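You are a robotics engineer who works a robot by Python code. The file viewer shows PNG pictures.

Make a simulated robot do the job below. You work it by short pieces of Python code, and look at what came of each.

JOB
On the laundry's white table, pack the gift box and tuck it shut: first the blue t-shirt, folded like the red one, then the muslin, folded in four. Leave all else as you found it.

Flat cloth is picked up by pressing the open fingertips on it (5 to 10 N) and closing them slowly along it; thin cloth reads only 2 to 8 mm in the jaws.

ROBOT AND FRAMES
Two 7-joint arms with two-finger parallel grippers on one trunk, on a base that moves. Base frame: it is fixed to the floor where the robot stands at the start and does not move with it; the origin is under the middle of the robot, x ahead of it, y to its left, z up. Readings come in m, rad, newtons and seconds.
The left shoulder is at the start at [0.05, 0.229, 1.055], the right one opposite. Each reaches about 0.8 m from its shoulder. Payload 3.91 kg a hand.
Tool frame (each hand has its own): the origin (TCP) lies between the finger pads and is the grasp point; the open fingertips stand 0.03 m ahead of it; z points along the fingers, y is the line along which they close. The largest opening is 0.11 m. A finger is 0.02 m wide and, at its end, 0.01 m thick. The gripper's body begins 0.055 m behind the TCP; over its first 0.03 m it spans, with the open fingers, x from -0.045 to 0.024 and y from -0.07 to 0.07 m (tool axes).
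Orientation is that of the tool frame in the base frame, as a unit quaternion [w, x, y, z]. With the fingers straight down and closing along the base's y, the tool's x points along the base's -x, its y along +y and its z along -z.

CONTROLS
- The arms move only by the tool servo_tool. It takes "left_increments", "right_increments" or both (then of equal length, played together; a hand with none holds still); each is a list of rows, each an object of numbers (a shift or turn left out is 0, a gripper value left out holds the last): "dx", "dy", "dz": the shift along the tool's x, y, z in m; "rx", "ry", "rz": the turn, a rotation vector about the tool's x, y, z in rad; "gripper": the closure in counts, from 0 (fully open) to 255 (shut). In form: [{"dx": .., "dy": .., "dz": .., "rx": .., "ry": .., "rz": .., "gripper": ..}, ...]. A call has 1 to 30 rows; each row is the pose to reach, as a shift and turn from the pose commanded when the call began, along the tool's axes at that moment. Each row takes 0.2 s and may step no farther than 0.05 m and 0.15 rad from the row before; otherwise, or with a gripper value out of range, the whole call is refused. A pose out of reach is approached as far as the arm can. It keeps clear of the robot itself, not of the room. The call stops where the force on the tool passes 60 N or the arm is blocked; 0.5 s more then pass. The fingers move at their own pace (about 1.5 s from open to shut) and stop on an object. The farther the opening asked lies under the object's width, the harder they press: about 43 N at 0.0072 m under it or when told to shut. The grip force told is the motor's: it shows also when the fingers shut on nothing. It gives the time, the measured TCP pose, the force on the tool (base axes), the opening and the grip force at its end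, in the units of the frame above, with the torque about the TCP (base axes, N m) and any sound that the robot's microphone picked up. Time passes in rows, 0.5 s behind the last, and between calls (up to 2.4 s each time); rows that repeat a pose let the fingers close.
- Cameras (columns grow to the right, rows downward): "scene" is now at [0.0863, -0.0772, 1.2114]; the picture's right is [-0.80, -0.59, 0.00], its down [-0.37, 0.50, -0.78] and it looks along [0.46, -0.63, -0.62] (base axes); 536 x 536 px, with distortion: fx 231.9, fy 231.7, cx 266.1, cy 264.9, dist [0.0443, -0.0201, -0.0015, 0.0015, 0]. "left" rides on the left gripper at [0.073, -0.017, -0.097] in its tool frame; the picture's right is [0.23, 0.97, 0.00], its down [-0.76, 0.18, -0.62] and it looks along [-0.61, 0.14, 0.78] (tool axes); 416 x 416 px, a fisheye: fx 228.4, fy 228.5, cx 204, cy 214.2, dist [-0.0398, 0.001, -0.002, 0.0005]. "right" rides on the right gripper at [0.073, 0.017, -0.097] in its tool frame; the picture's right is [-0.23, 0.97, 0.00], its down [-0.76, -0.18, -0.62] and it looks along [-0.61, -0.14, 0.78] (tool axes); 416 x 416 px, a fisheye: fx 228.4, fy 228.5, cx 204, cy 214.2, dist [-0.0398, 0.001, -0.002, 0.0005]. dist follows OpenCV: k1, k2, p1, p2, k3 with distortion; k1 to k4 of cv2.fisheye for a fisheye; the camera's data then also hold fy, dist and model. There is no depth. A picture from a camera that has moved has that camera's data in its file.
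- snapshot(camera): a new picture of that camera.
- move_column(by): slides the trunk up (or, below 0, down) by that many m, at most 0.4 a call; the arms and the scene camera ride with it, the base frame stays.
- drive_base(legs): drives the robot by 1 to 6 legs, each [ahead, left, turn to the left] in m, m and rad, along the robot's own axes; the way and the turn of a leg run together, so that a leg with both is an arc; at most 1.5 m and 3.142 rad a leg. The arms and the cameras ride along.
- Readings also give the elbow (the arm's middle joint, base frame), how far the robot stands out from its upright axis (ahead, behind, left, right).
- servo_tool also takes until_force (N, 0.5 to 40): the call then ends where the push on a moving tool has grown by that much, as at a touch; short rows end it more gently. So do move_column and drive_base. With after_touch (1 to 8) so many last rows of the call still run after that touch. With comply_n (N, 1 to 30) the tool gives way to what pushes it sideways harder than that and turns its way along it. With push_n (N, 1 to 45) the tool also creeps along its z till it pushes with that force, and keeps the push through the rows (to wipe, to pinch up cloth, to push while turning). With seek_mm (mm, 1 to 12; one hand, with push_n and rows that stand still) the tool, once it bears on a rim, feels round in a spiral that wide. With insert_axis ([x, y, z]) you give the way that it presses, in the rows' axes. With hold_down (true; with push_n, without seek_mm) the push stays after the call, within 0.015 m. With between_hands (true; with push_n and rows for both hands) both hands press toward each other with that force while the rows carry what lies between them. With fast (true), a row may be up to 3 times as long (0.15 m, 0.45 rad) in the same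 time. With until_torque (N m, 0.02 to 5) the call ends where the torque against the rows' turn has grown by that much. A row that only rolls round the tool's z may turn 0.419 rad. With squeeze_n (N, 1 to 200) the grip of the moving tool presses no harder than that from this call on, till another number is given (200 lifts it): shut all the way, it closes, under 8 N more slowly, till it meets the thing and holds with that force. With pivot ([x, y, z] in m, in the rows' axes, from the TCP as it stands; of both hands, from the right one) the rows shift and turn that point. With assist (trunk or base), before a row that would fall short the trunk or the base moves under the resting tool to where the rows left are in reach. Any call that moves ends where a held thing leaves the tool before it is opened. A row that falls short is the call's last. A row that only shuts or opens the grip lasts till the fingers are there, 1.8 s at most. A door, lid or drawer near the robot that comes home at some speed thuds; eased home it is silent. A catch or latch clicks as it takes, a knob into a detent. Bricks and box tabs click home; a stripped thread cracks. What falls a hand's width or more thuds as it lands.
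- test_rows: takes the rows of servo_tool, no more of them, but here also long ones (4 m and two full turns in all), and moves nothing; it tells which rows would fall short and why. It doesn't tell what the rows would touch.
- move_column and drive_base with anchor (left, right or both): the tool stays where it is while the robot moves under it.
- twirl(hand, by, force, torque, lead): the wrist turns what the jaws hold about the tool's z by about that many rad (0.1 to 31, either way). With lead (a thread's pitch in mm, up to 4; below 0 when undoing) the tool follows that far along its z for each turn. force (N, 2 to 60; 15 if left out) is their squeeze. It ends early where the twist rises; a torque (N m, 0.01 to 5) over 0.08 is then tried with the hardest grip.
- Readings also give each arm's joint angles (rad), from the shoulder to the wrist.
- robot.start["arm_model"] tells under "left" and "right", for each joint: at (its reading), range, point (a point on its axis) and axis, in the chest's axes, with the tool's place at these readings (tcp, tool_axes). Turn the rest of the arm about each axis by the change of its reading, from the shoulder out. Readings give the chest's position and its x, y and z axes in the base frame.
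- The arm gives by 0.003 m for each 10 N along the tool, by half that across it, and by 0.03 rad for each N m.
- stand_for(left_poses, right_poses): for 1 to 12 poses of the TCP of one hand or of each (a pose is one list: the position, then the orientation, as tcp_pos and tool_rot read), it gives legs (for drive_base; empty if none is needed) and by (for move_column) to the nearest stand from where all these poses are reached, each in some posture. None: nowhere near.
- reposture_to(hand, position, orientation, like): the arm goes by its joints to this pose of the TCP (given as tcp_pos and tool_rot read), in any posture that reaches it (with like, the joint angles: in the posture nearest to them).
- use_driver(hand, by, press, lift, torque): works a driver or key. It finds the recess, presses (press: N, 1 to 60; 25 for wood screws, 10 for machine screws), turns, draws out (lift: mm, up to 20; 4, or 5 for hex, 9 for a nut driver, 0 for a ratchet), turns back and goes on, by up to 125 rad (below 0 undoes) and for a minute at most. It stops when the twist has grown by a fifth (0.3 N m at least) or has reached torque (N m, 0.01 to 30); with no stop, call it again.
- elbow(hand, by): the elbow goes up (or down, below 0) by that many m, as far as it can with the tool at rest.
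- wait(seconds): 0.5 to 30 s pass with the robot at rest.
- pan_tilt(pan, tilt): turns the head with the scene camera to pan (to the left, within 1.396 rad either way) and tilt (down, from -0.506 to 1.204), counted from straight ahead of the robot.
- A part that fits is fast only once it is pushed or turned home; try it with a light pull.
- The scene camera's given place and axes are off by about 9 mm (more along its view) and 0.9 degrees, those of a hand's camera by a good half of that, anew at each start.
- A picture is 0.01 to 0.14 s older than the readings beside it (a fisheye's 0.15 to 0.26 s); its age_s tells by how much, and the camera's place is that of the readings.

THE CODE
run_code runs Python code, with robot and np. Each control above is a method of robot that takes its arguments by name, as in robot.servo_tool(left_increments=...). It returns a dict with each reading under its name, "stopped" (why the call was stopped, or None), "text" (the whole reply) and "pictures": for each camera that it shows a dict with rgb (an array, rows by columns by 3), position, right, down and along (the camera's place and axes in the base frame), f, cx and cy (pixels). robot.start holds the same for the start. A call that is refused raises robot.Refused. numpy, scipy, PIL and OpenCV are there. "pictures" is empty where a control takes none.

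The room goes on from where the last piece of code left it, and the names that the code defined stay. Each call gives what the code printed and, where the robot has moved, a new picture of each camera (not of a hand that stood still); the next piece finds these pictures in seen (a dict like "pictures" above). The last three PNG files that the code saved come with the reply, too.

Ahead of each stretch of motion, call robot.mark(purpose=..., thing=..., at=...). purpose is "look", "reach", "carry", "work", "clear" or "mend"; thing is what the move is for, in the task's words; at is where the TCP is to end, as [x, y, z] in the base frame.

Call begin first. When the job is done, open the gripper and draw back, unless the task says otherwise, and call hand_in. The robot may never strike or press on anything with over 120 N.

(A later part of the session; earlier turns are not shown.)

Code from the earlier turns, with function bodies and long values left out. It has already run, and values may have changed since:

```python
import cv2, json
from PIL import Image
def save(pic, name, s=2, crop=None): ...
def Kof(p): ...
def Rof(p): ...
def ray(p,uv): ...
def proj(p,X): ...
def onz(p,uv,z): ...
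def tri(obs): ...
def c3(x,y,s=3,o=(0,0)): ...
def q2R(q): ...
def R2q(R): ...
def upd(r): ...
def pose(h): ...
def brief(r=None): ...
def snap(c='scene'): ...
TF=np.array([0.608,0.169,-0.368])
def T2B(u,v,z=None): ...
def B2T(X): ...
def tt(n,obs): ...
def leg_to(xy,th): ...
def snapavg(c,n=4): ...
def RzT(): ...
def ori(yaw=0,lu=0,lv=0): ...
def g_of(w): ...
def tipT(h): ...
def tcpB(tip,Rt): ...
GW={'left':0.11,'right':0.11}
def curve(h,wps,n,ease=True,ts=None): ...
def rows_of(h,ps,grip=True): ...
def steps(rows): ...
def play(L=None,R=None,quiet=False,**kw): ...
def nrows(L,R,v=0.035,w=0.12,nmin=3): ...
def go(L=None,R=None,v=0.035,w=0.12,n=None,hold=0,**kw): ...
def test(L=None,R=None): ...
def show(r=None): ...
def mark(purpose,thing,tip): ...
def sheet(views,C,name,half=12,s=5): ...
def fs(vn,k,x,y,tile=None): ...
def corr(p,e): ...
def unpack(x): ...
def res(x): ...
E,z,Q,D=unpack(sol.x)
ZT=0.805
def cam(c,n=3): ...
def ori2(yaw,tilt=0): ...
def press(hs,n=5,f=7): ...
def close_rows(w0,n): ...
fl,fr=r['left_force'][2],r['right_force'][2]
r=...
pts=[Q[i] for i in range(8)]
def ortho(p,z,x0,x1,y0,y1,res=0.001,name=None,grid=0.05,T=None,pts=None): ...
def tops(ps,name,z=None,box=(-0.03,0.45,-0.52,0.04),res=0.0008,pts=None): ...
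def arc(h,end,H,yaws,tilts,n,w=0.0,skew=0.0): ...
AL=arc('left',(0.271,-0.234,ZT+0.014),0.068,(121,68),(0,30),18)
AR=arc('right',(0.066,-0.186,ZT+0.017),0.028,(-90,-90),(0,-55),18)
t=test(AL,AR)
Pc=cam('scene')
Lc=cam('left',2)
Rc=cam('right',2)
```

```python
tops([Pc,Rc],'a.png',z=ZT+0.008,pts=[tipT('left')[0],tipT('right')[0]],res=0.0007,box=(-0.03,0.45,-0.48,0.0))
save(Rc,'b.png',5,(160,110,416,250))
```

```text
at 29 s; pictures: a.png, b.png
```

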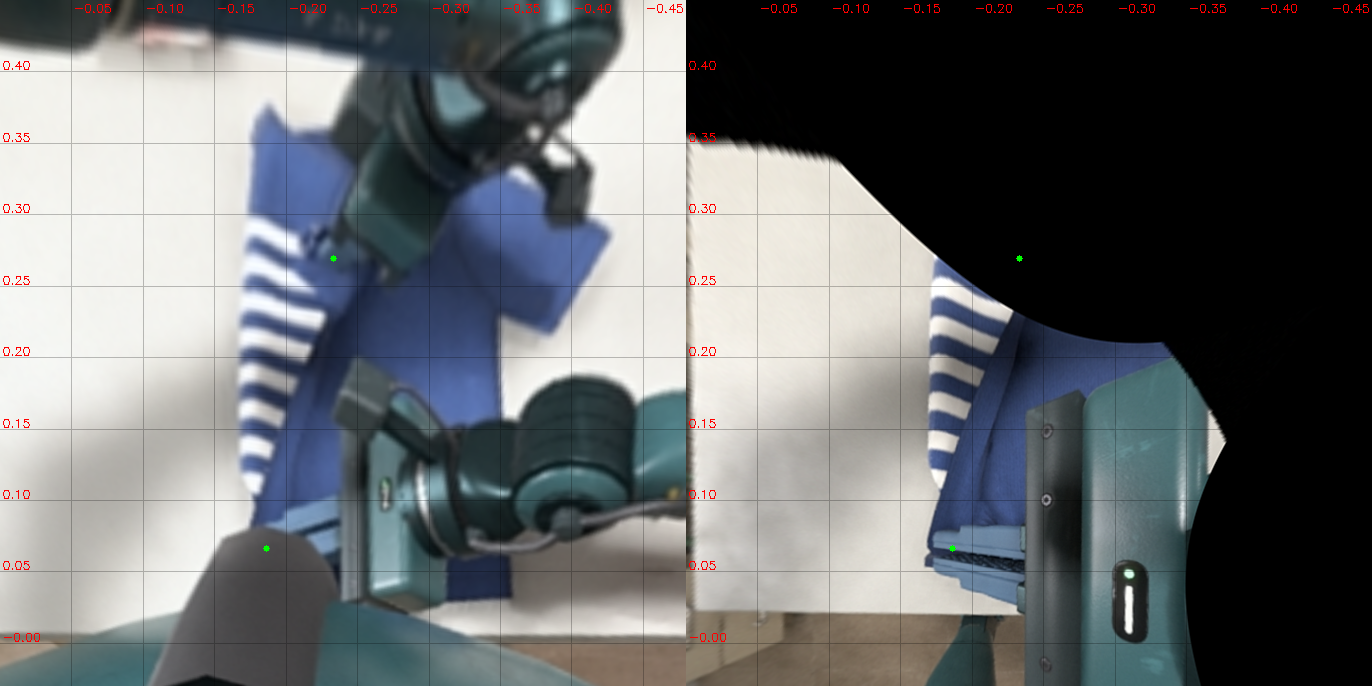

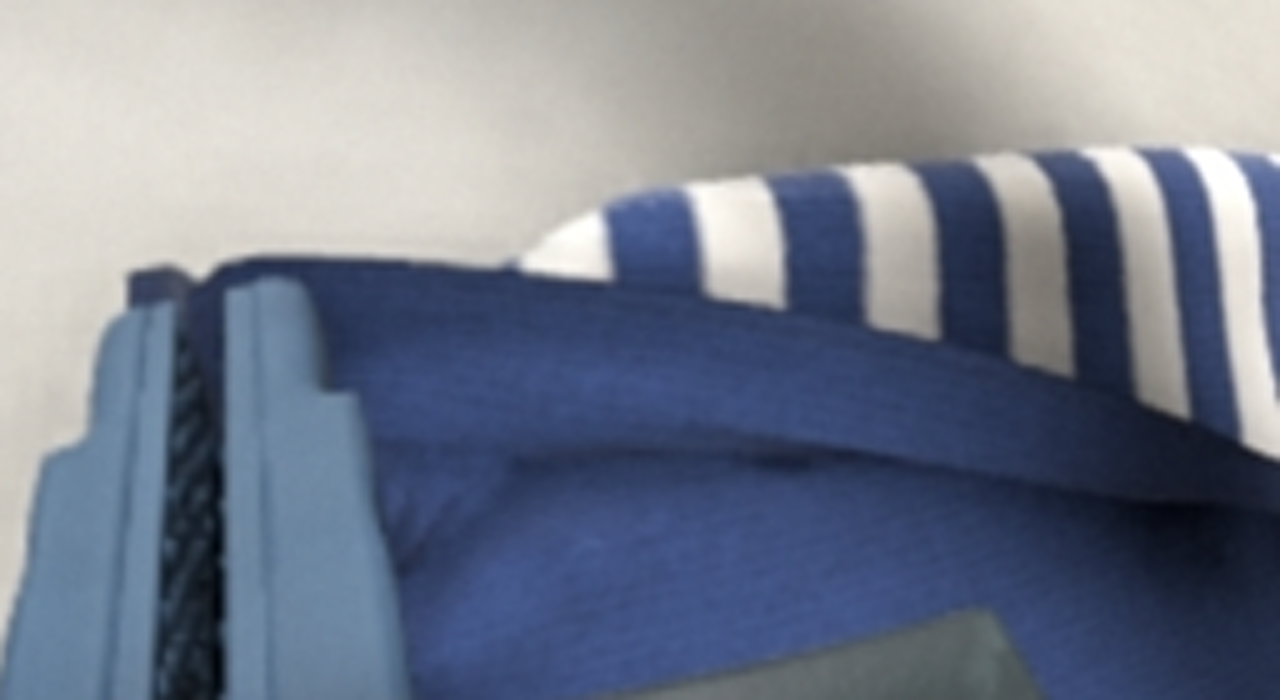

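```python
mark("work","fold the blue t-shirt's left side in",(0.271,-0.19,ZT+0.025))
r=go([((0.271,-0.188,ZT+0.026),ori2(75,35))],[((0.066,-0.160,ZT+0.030),ori2(-90,-66))],0.012,0.05)
Pc=cam('scene');Lc=cam('left',2);Rc=cam('right',2)
tops([Pc,Rc],'a.png',z=ZT+0.008,pts=[tipT('left')[0],tipT('right')[0]],res=0.0007,box=(-0.03,0.45,-0.48,0.0))
save(Rc,'b.png',5,(160,110,416,250));save(Lc,'c.png',3,(40,100,416,280))
```

```text
t 30.3 stopped None chest z 1.1856
  left tip [ 0.2714 -0.1883  0.8308] z [ 0.15  0.56 -0.82] F(T) [-1.  -0.1  0.2] w 0.0032 gf 43.1 elb [ 0.11 -0.08  1.16] q [ 1.52 -0.14 -2.17  1.05 -1.68  1.54 -0.59]
  right tip [ 0.0658 -0.1606  0.8336] z [-0.    0.91 -0.41] F(T) [ 1.  -0.3  0.1] w 0.0046 gf 11.1 elb [ 0.04 -0.63  1.05] q [ 1.05  0.58 -1.9   1.9  -1.32  0.06 -0.92]
  >> left joints allow a turn about the tool's z of: [2.269, -3.665]
  >> right joints allow a turn about the tool's z of: [6.283, -3.665]
at 30 s; pictures: scene, right, left, a.png, b.png, c.png
```

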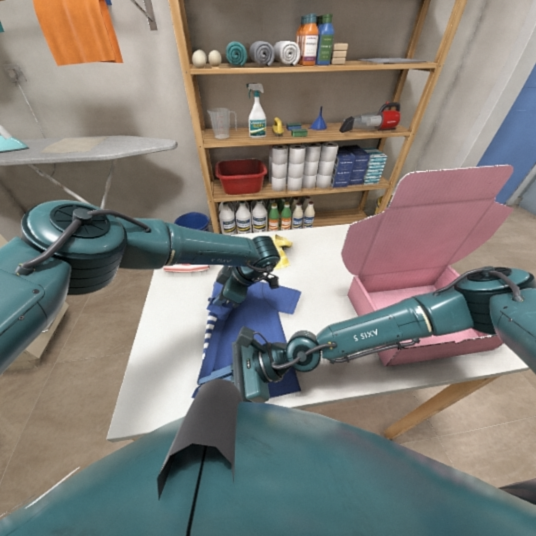

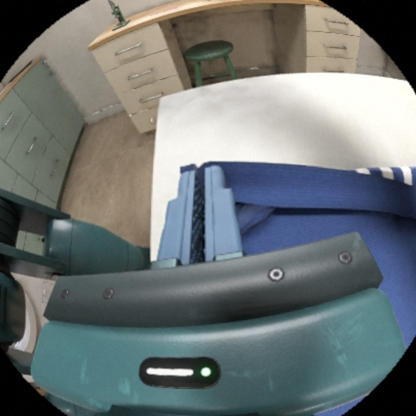

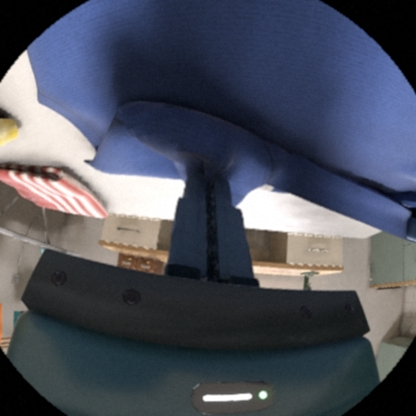

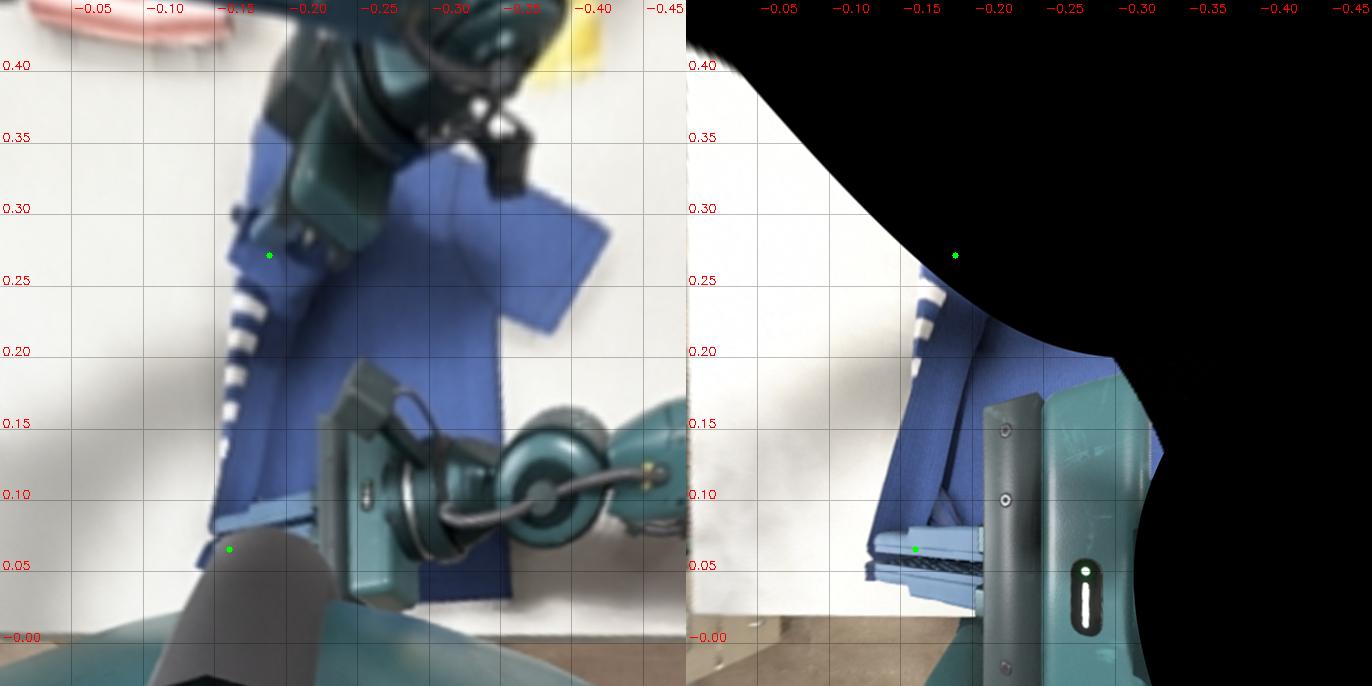

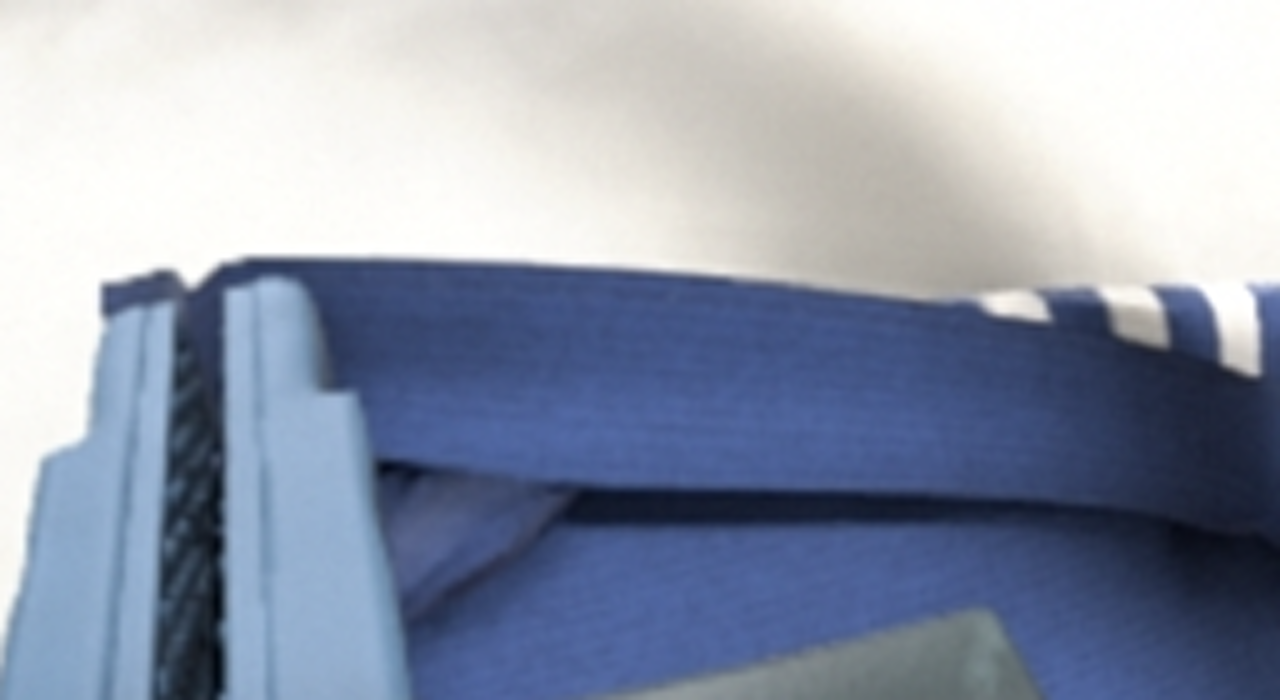

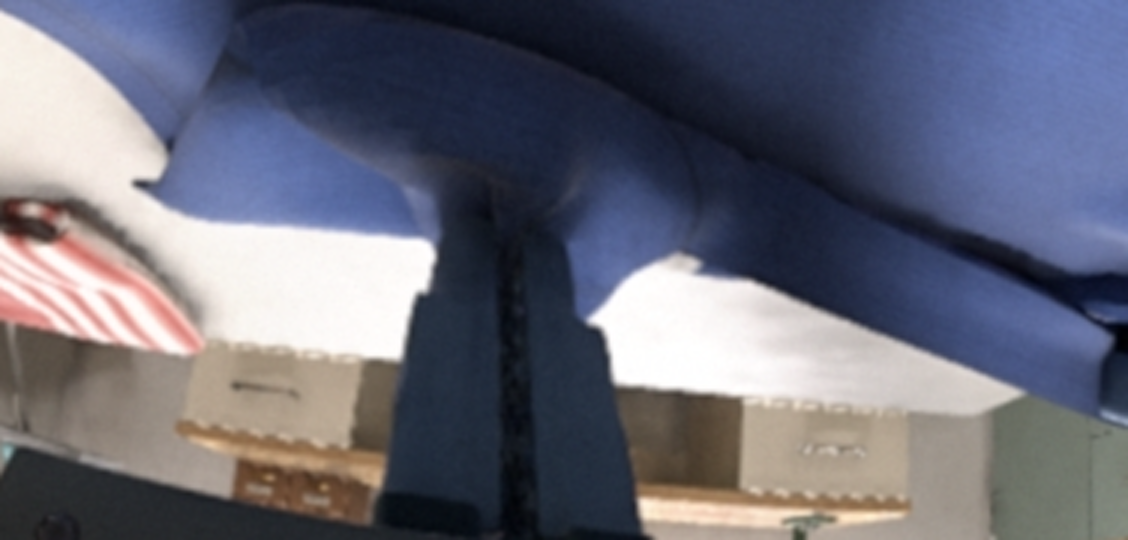

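```python
mark("mend","fold the blue t-shirt's left side in",(0.271,-0.2,ZT+0.08))
r=go([((0.270,-0.150,ZT+0.07),ori2(85,35)),((0.270,-0.138,ZT+0.103),ori2(88,38))],[((0.066,-0.145,ZT+0.040),ori2(-90,-70)),((0.066,-0.141,ZT+0.050),ori2(-90,-76))],0.016,0.05)
Pc=cam('scene');Lc=cam('left',2);Rc=cam('right',2)
tops([Pc],'a.png',z=ZT+0.002,pts=[tipT('left')[0],tipT('right')[0]],res=0.0007,box=(-0.03,0.45,-0.48,0.0))
save(Rc,'b.png',5,(160,110,416,290));save(Lc,'c.png',3,(0,0,416,280))
```

```text
t 32.5 stopped None chest z 1.1857
  left tip [ 0.2694 -0.1371  0.9081] z [ 0.03  0.61 -0.79] F(T) [-1.3 -0.2 -0.4] w 0.0032 gf 42.6 elb [ 0.12 -0.04  1.21] q [ 1.67 -0.   -2.11  1.18 -1.57  1.7  -0.48]
  right tip [ 0.0657 -0.1415  0.8552] z [-0.    0.97 -0.25] F(T) [ 1.4 -0.1 -0.1] w 0.0046 gf 10.7 elb [-0.03 -0.63  0.97] q [ 0.66  0.58 -1.46  1.85 -1.16  0.28 -1.3 ]
  >> left joints allow a turn about the tool's z of: [2.443, -3.491]
  >> right joints allow a turn about the tool's z of: [6.283, -1.745]
at 33 s; pictures: scene, right, left, a.png, b.png, c.png
```

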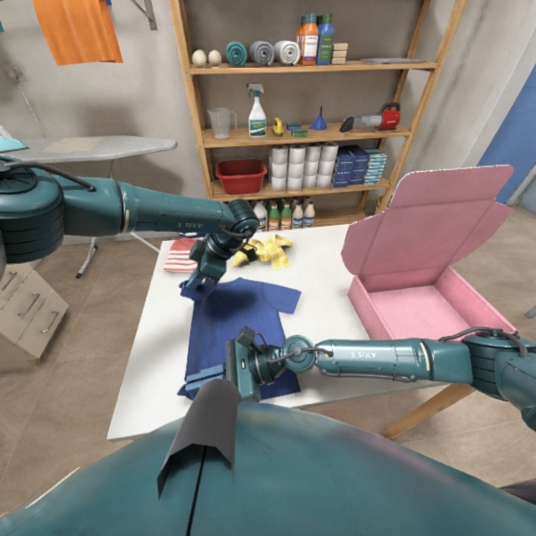

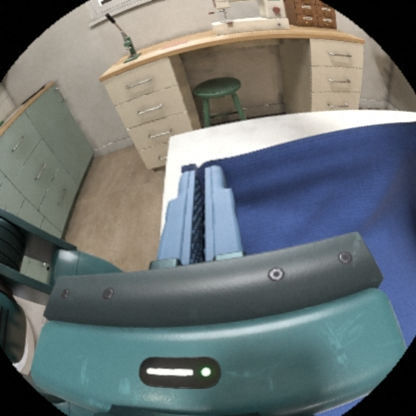

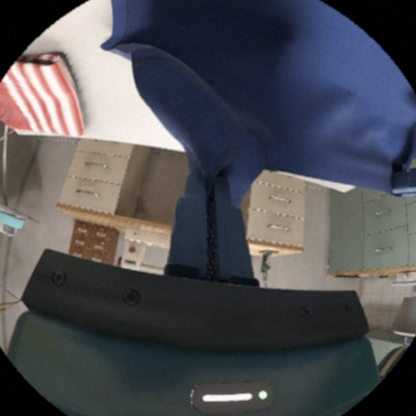

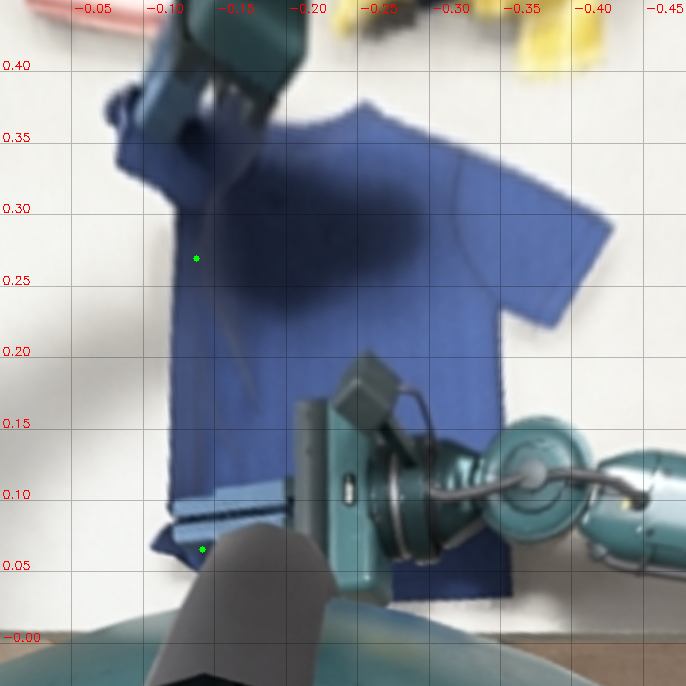

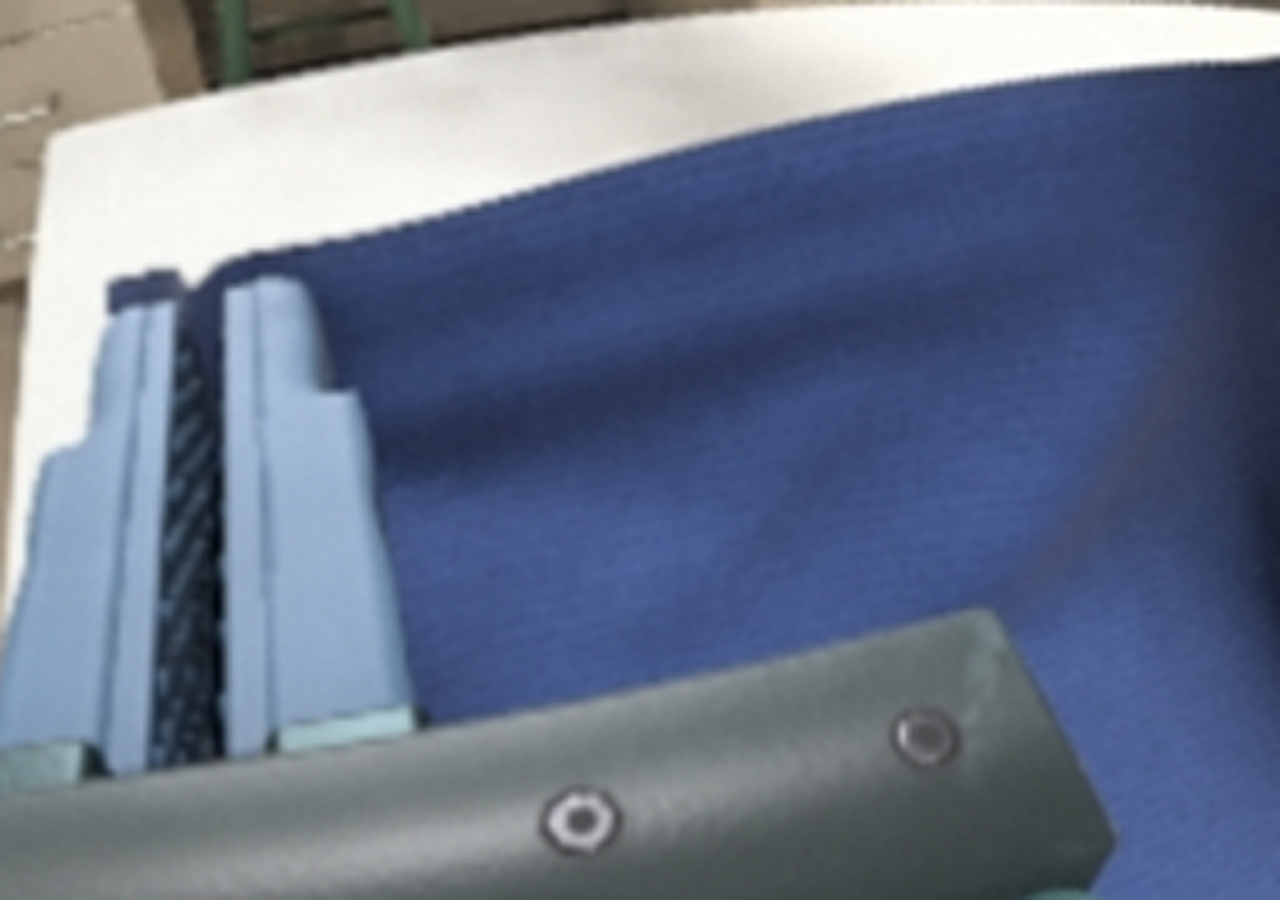

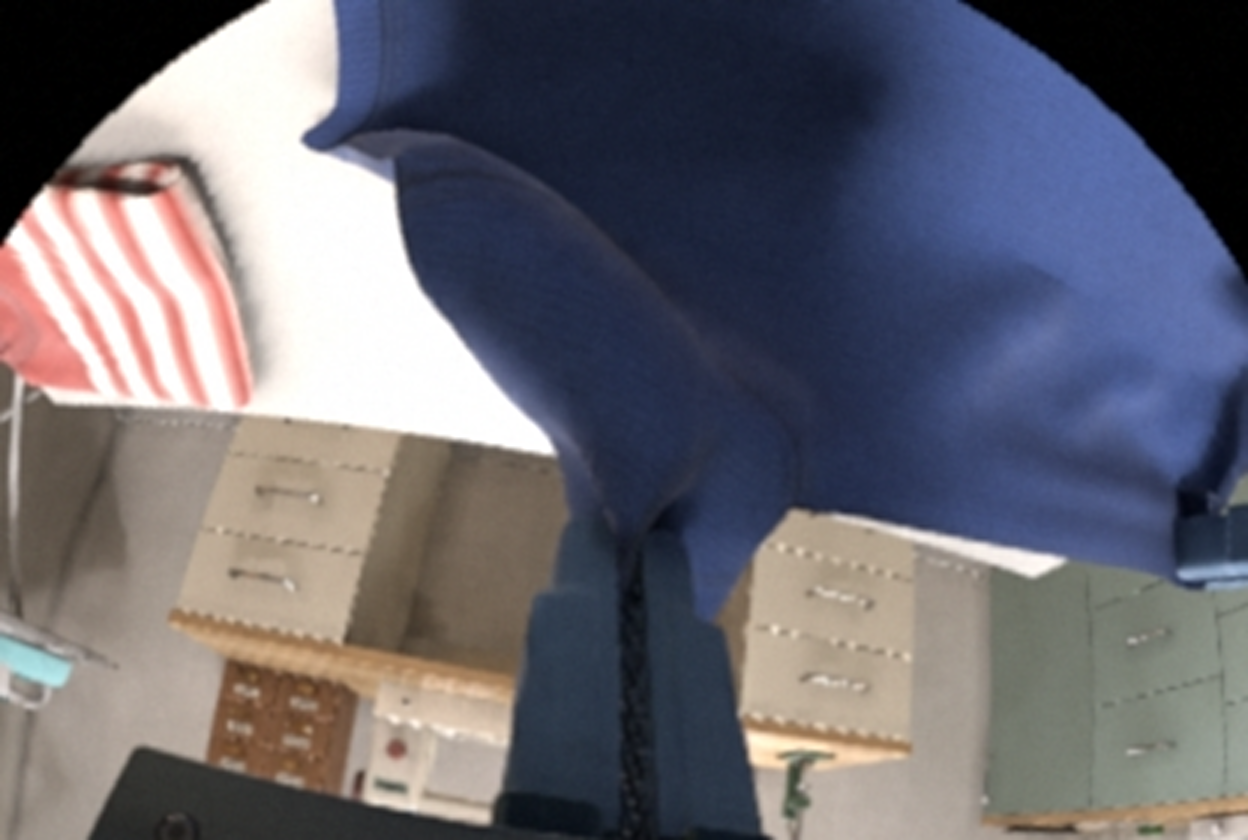

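```python
mark("work","fold the blue t-shirt's left side in",(0.271,-0.215,ZT+0.06))
r=go([((0.271,-0.175,ZT+0.092),ori2(80,38)),((0.272,-0.212,ZT+0.062),ori2(72,38))],[((0.066,-0.160,ZT+0.044),ori2(-90,-74)),((0.066,-0.178,ZT+0.033),ori2(-90,-69))],0.014,0.05)
Pc=cam('scene');Lc=cam('left',2);Rc=cam('right',2)
tops([Pc],'a.png',z=ZT+0.006,pts=[tipT('left')[0],tipT('right')[0]],res=0.0007,box=(-0.03,0.45,-0.48,0.0))
save(Rc,'b.png',5,(160,110,416,290));save(Lc,'c.png',3,(0,0,416,280))
```

```text
t 34.7 stopped None chest z 1.1857
  left tip [ 0.2722 -0.212   0.867 ] z [ 0.18  0.59 -0.79] F(T) [-1.6  0.2  0. ] w 0.0032 gf 43.1 elb [ 0.11 -0.1   1.17] q [ 1.57 -0.21 -2.14  1.02 -1.66  1.62 -0.63]
  right tip [ 0.0662 -0.1773  0.8384] z [ 0.01  0.93 -0.36] F(T) [ 1.2 -0.5 -0.1] w 0.0046 gf 10.2 elb [-0.01 -0.66  1.01] q [ 0.79  0.68 -1.6   1.91 -1.27  0.24 -1.13]
  >> left joints allow a turn about the tool's z of: [2.269, -3.665]
  >> right joints allow a turn about the tool's z of: [6.283, -1.92]
at 35 s; pictures: scene, right, left, a.png, b.png, c.png
```

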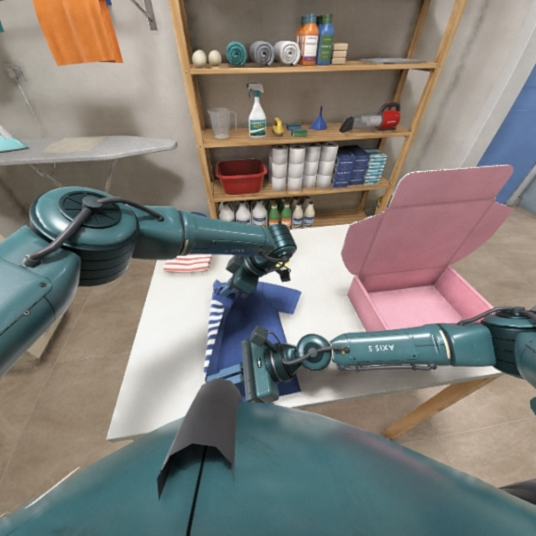

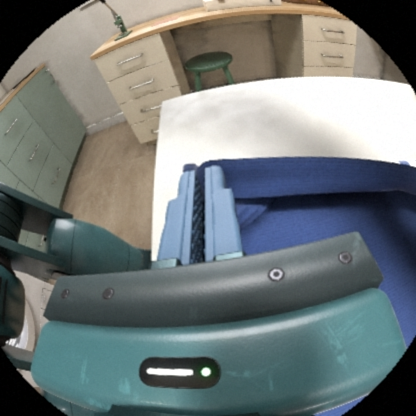

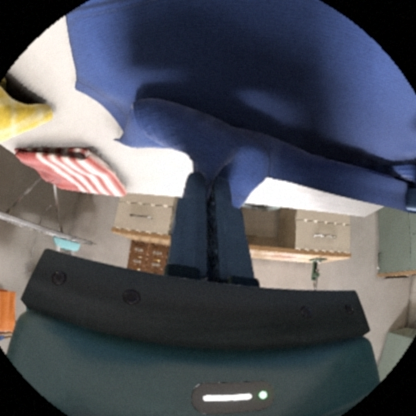

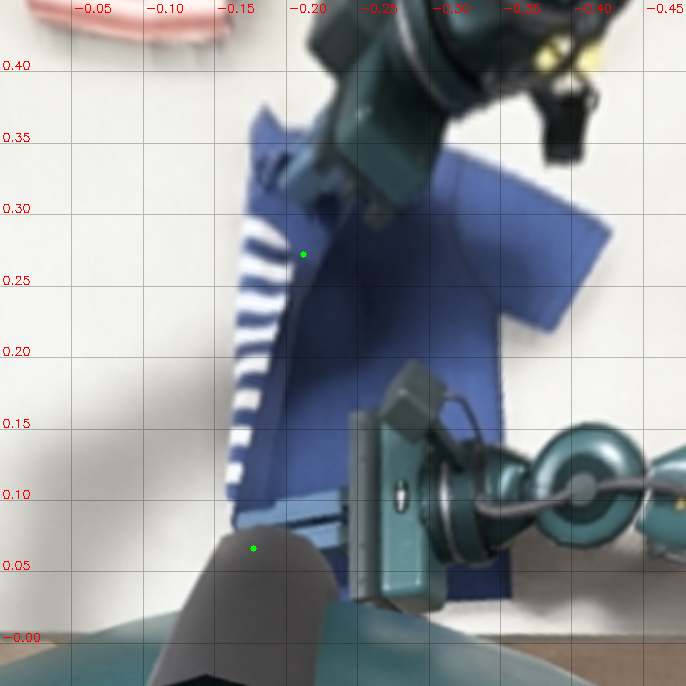

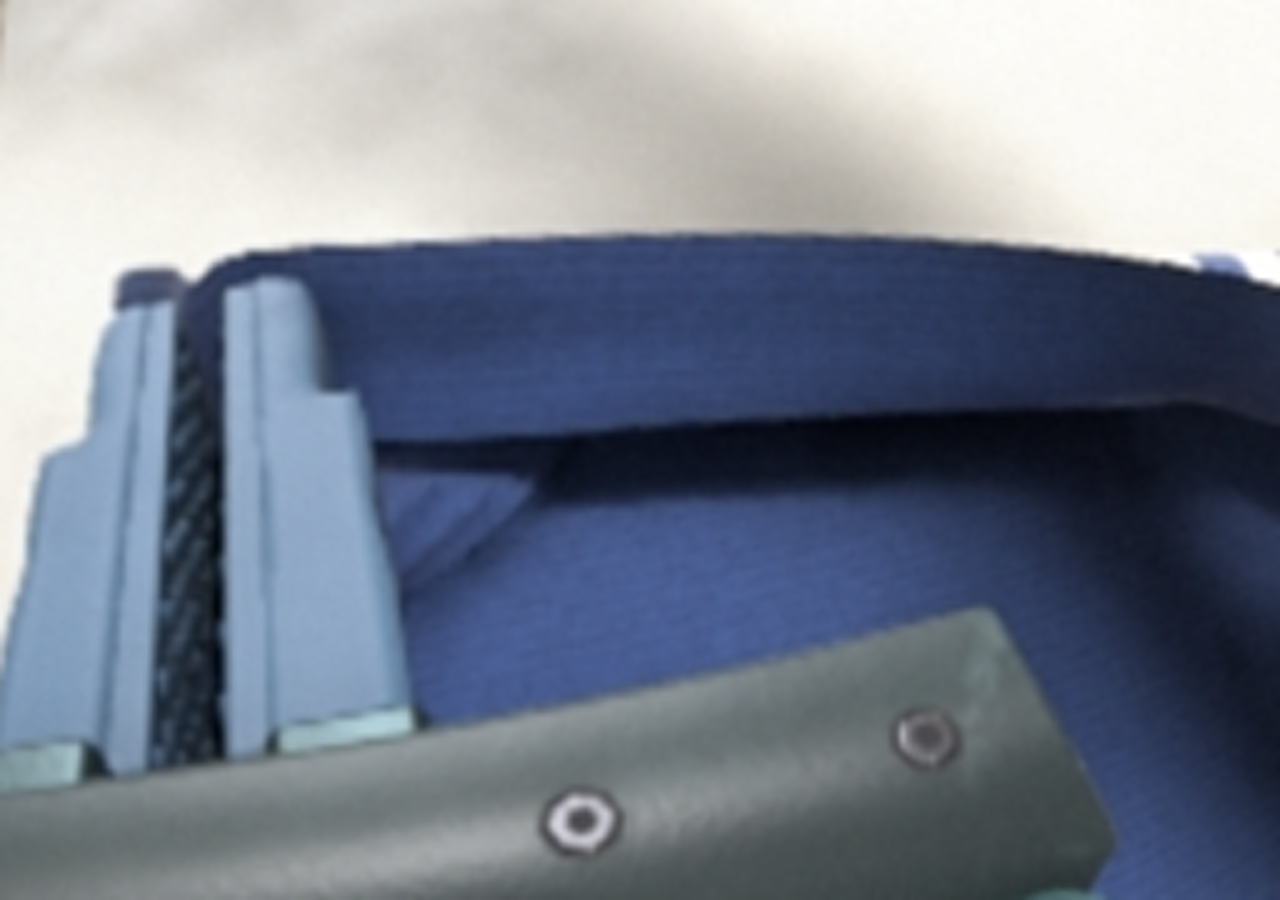

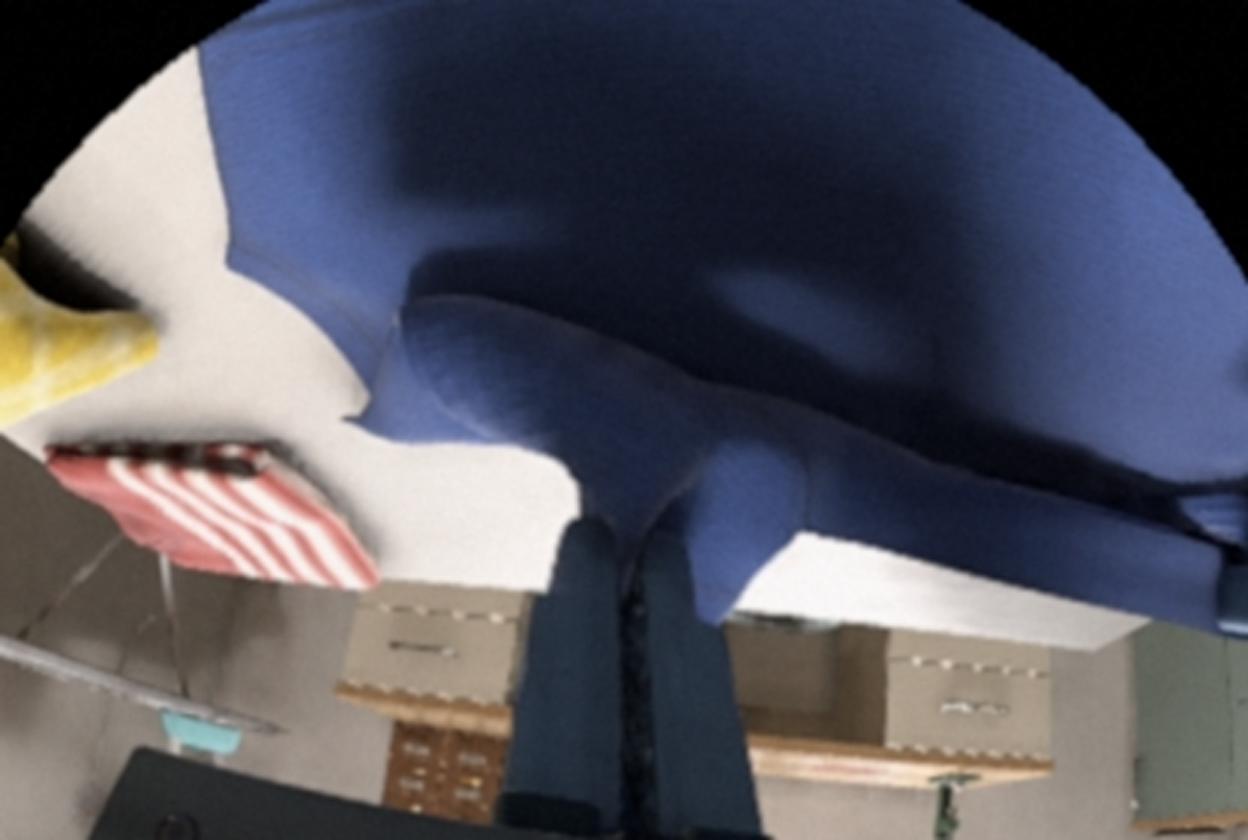

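```python
mark("mend","fold the blue t-shirt's left side in",(0.267,-0.06,ZT+0.03))
r=go([((0.270,-0.13,ZT+0.06),ori2(88,38)),((0.266,-0.056,ZT+0.028),ori2(105,38))],[((0.066,-0.145,ZT+0.036),ori2(-90,-68)),((0.065,-0.112,ZT+0.028),ori2(-90,-62))],0.02,0.08)
Pc=cam('scene');Lc=cam('left',2);Rc=cam('right',2)
tops([Pc],'a.png',z=ZT+0.002,pts=[tipT('left')[0],tipT('right')[0]],res=0.0007,box=(-0.03,0.45,-0.48,0.0))
save(Rc,'b.png',5,(160,110,416,290));save(Lc,'c.png',3,(0,0,416,280))
```

```text
t 37.3 stopped None chest z 1.1861
  left tip [ 0.2663 -0.056   0.8317] z [-0.16  0.59 -0.79] F(T) [-1.  -0.8  0.1] w 0.0032 gf 42.4 elb [ 0.12 -0.    1.16] q [ 1.51  0.11 -2.17  1.03 -1.56  1.63 -0.39]
  right tip [ 0.0648 -0.1119  0.8333] z [-0.    0.88 -0.47] F(T) [ 1.2  0.  -0.2] w 0.0046 gf 10.6 elb [ 0.11 -0.54  1.13] q [ 1.42  0.23 -2.29  1.85 -1.02 -0.27 -0.84]
  >> left joints allow a turn about the tool's z of: [2.618, -3.316]
  >> right joints allow a turn about the tool's z of: [6.283, -2.443]
at 37 s; pictures: scene, right, left, a.png, b.png, c.png
```

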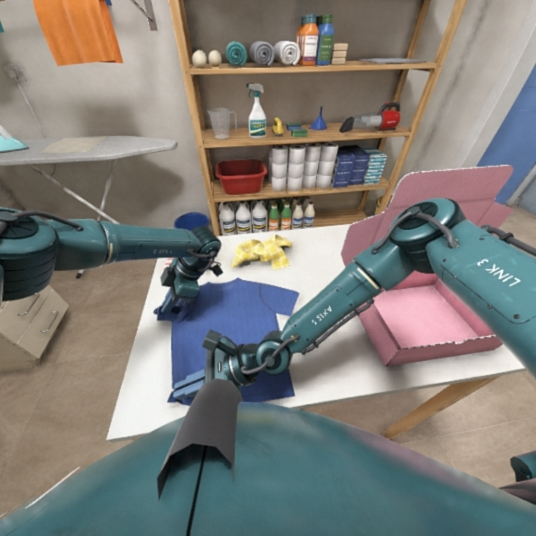

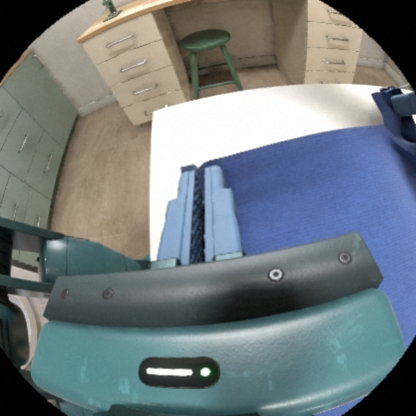

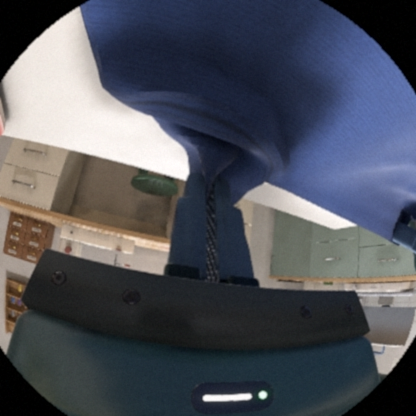

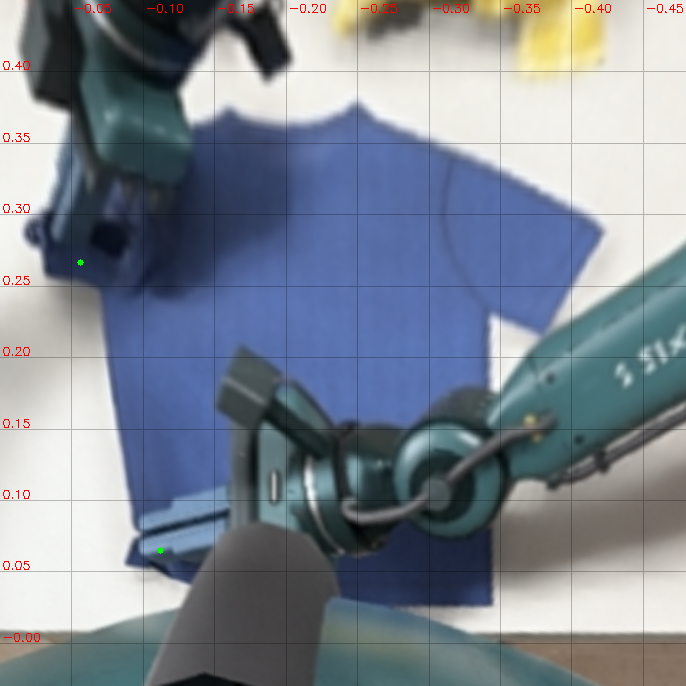

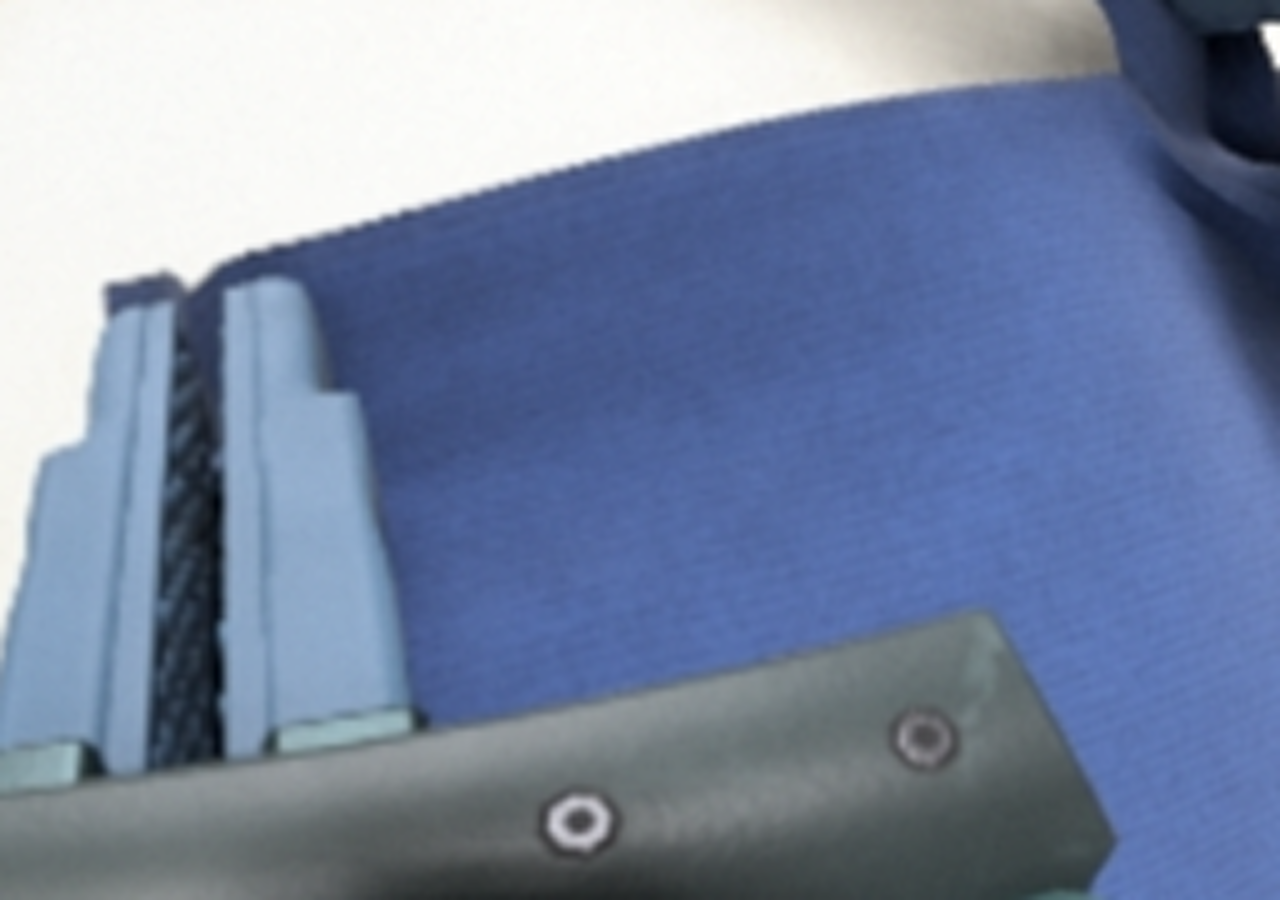

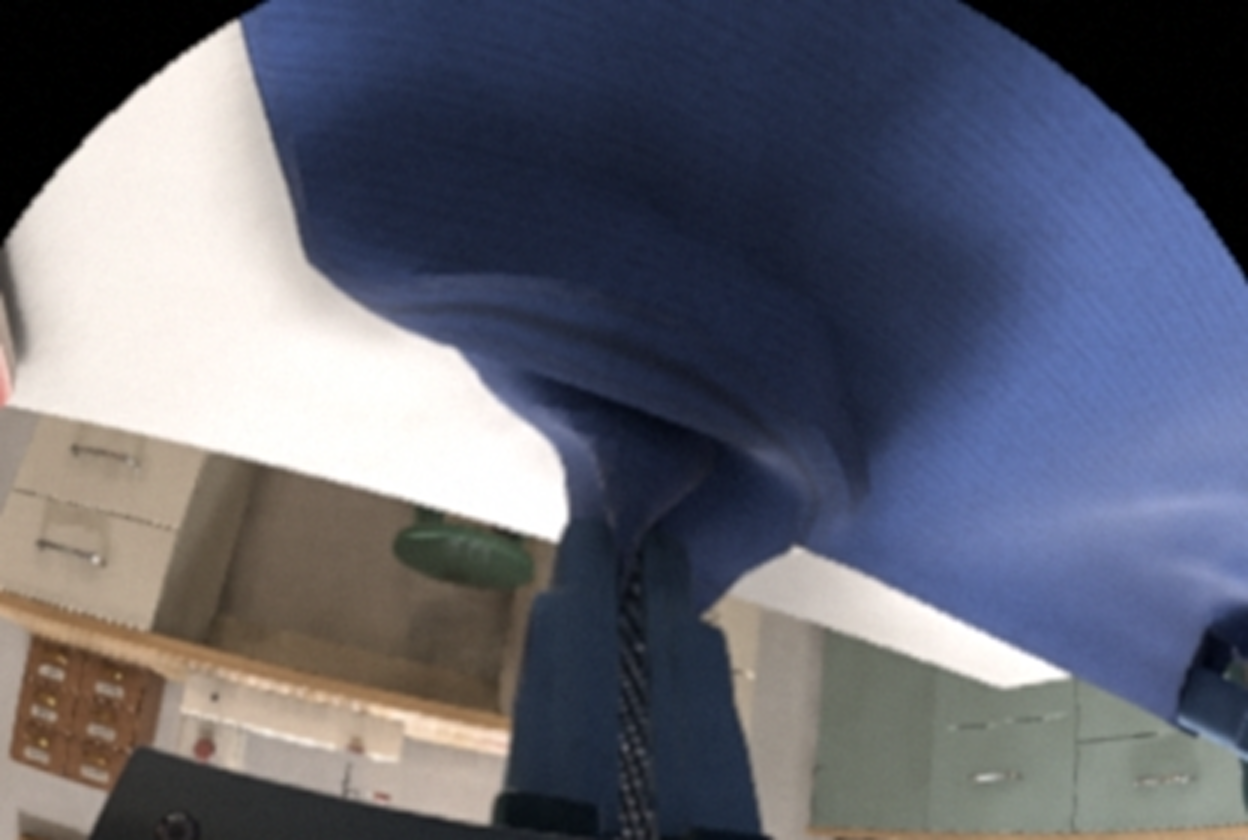

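```python
mark("work","fold the blue t-shirt's left side in",(0.268,-0.16,ZT+0.03))
r=go([((0.267,-0.10,ZT+0.034),ori2(92,42)),((0.268,-0.158,ZT+0.036),ori2(78,40))],[((0.065,-0.132,ZT+0.030),ori2(-90,-66)),((0.065,-0.152,ZT+0.030),ori2(-90,-67))],0.014,0.06)
Pc=cam('scene');Lc=cam('left',2);Rc=cam('right',2)
tops([Pc],'a.png',z=ZT+0.006,pts=[tipT('left')[0],tipT('right')[0]],res=0.0007,box=(-0.03,0.45,-0.48,0.0))
save(Rc,'b.png',5,(160,110,416,290));save(Lc,'c.png',3,(0,0,416,280))
```

```text
t 40.0 stopped None chest z 1.1854
  left tip [ 0.2688 -0.1584  0.8413] z [ 0.14  0.63 -0.77] F(T) [-0.8  0.   0.3] w 0.0032 gf 43.5 elb [ 0.11 -0.07  1.16] q [ 1.54 -0.1  -2.19  1.1  -1.7   1.6  -0.52]
  right tip [ 0.0653 -0.1523  0.8347] z [-0.    0.92 -0.39] F(T) [ 0.8 -0.3 -0.1] w 0.0046 gf 10.6 elb [ 0.06 -0.61  1.07] q [ 1.19  0.5  -2.07  1.88 -1.73 -0.11 -0.43]
  >> left joints allow a turn about the tool's z of: [2.443, -3.491]
  >> right joints allow a turn about the tool's z of: [6.283, -3.665]
at 40 s; pictures: scene, right, left, a.png, b.png, c.png
```

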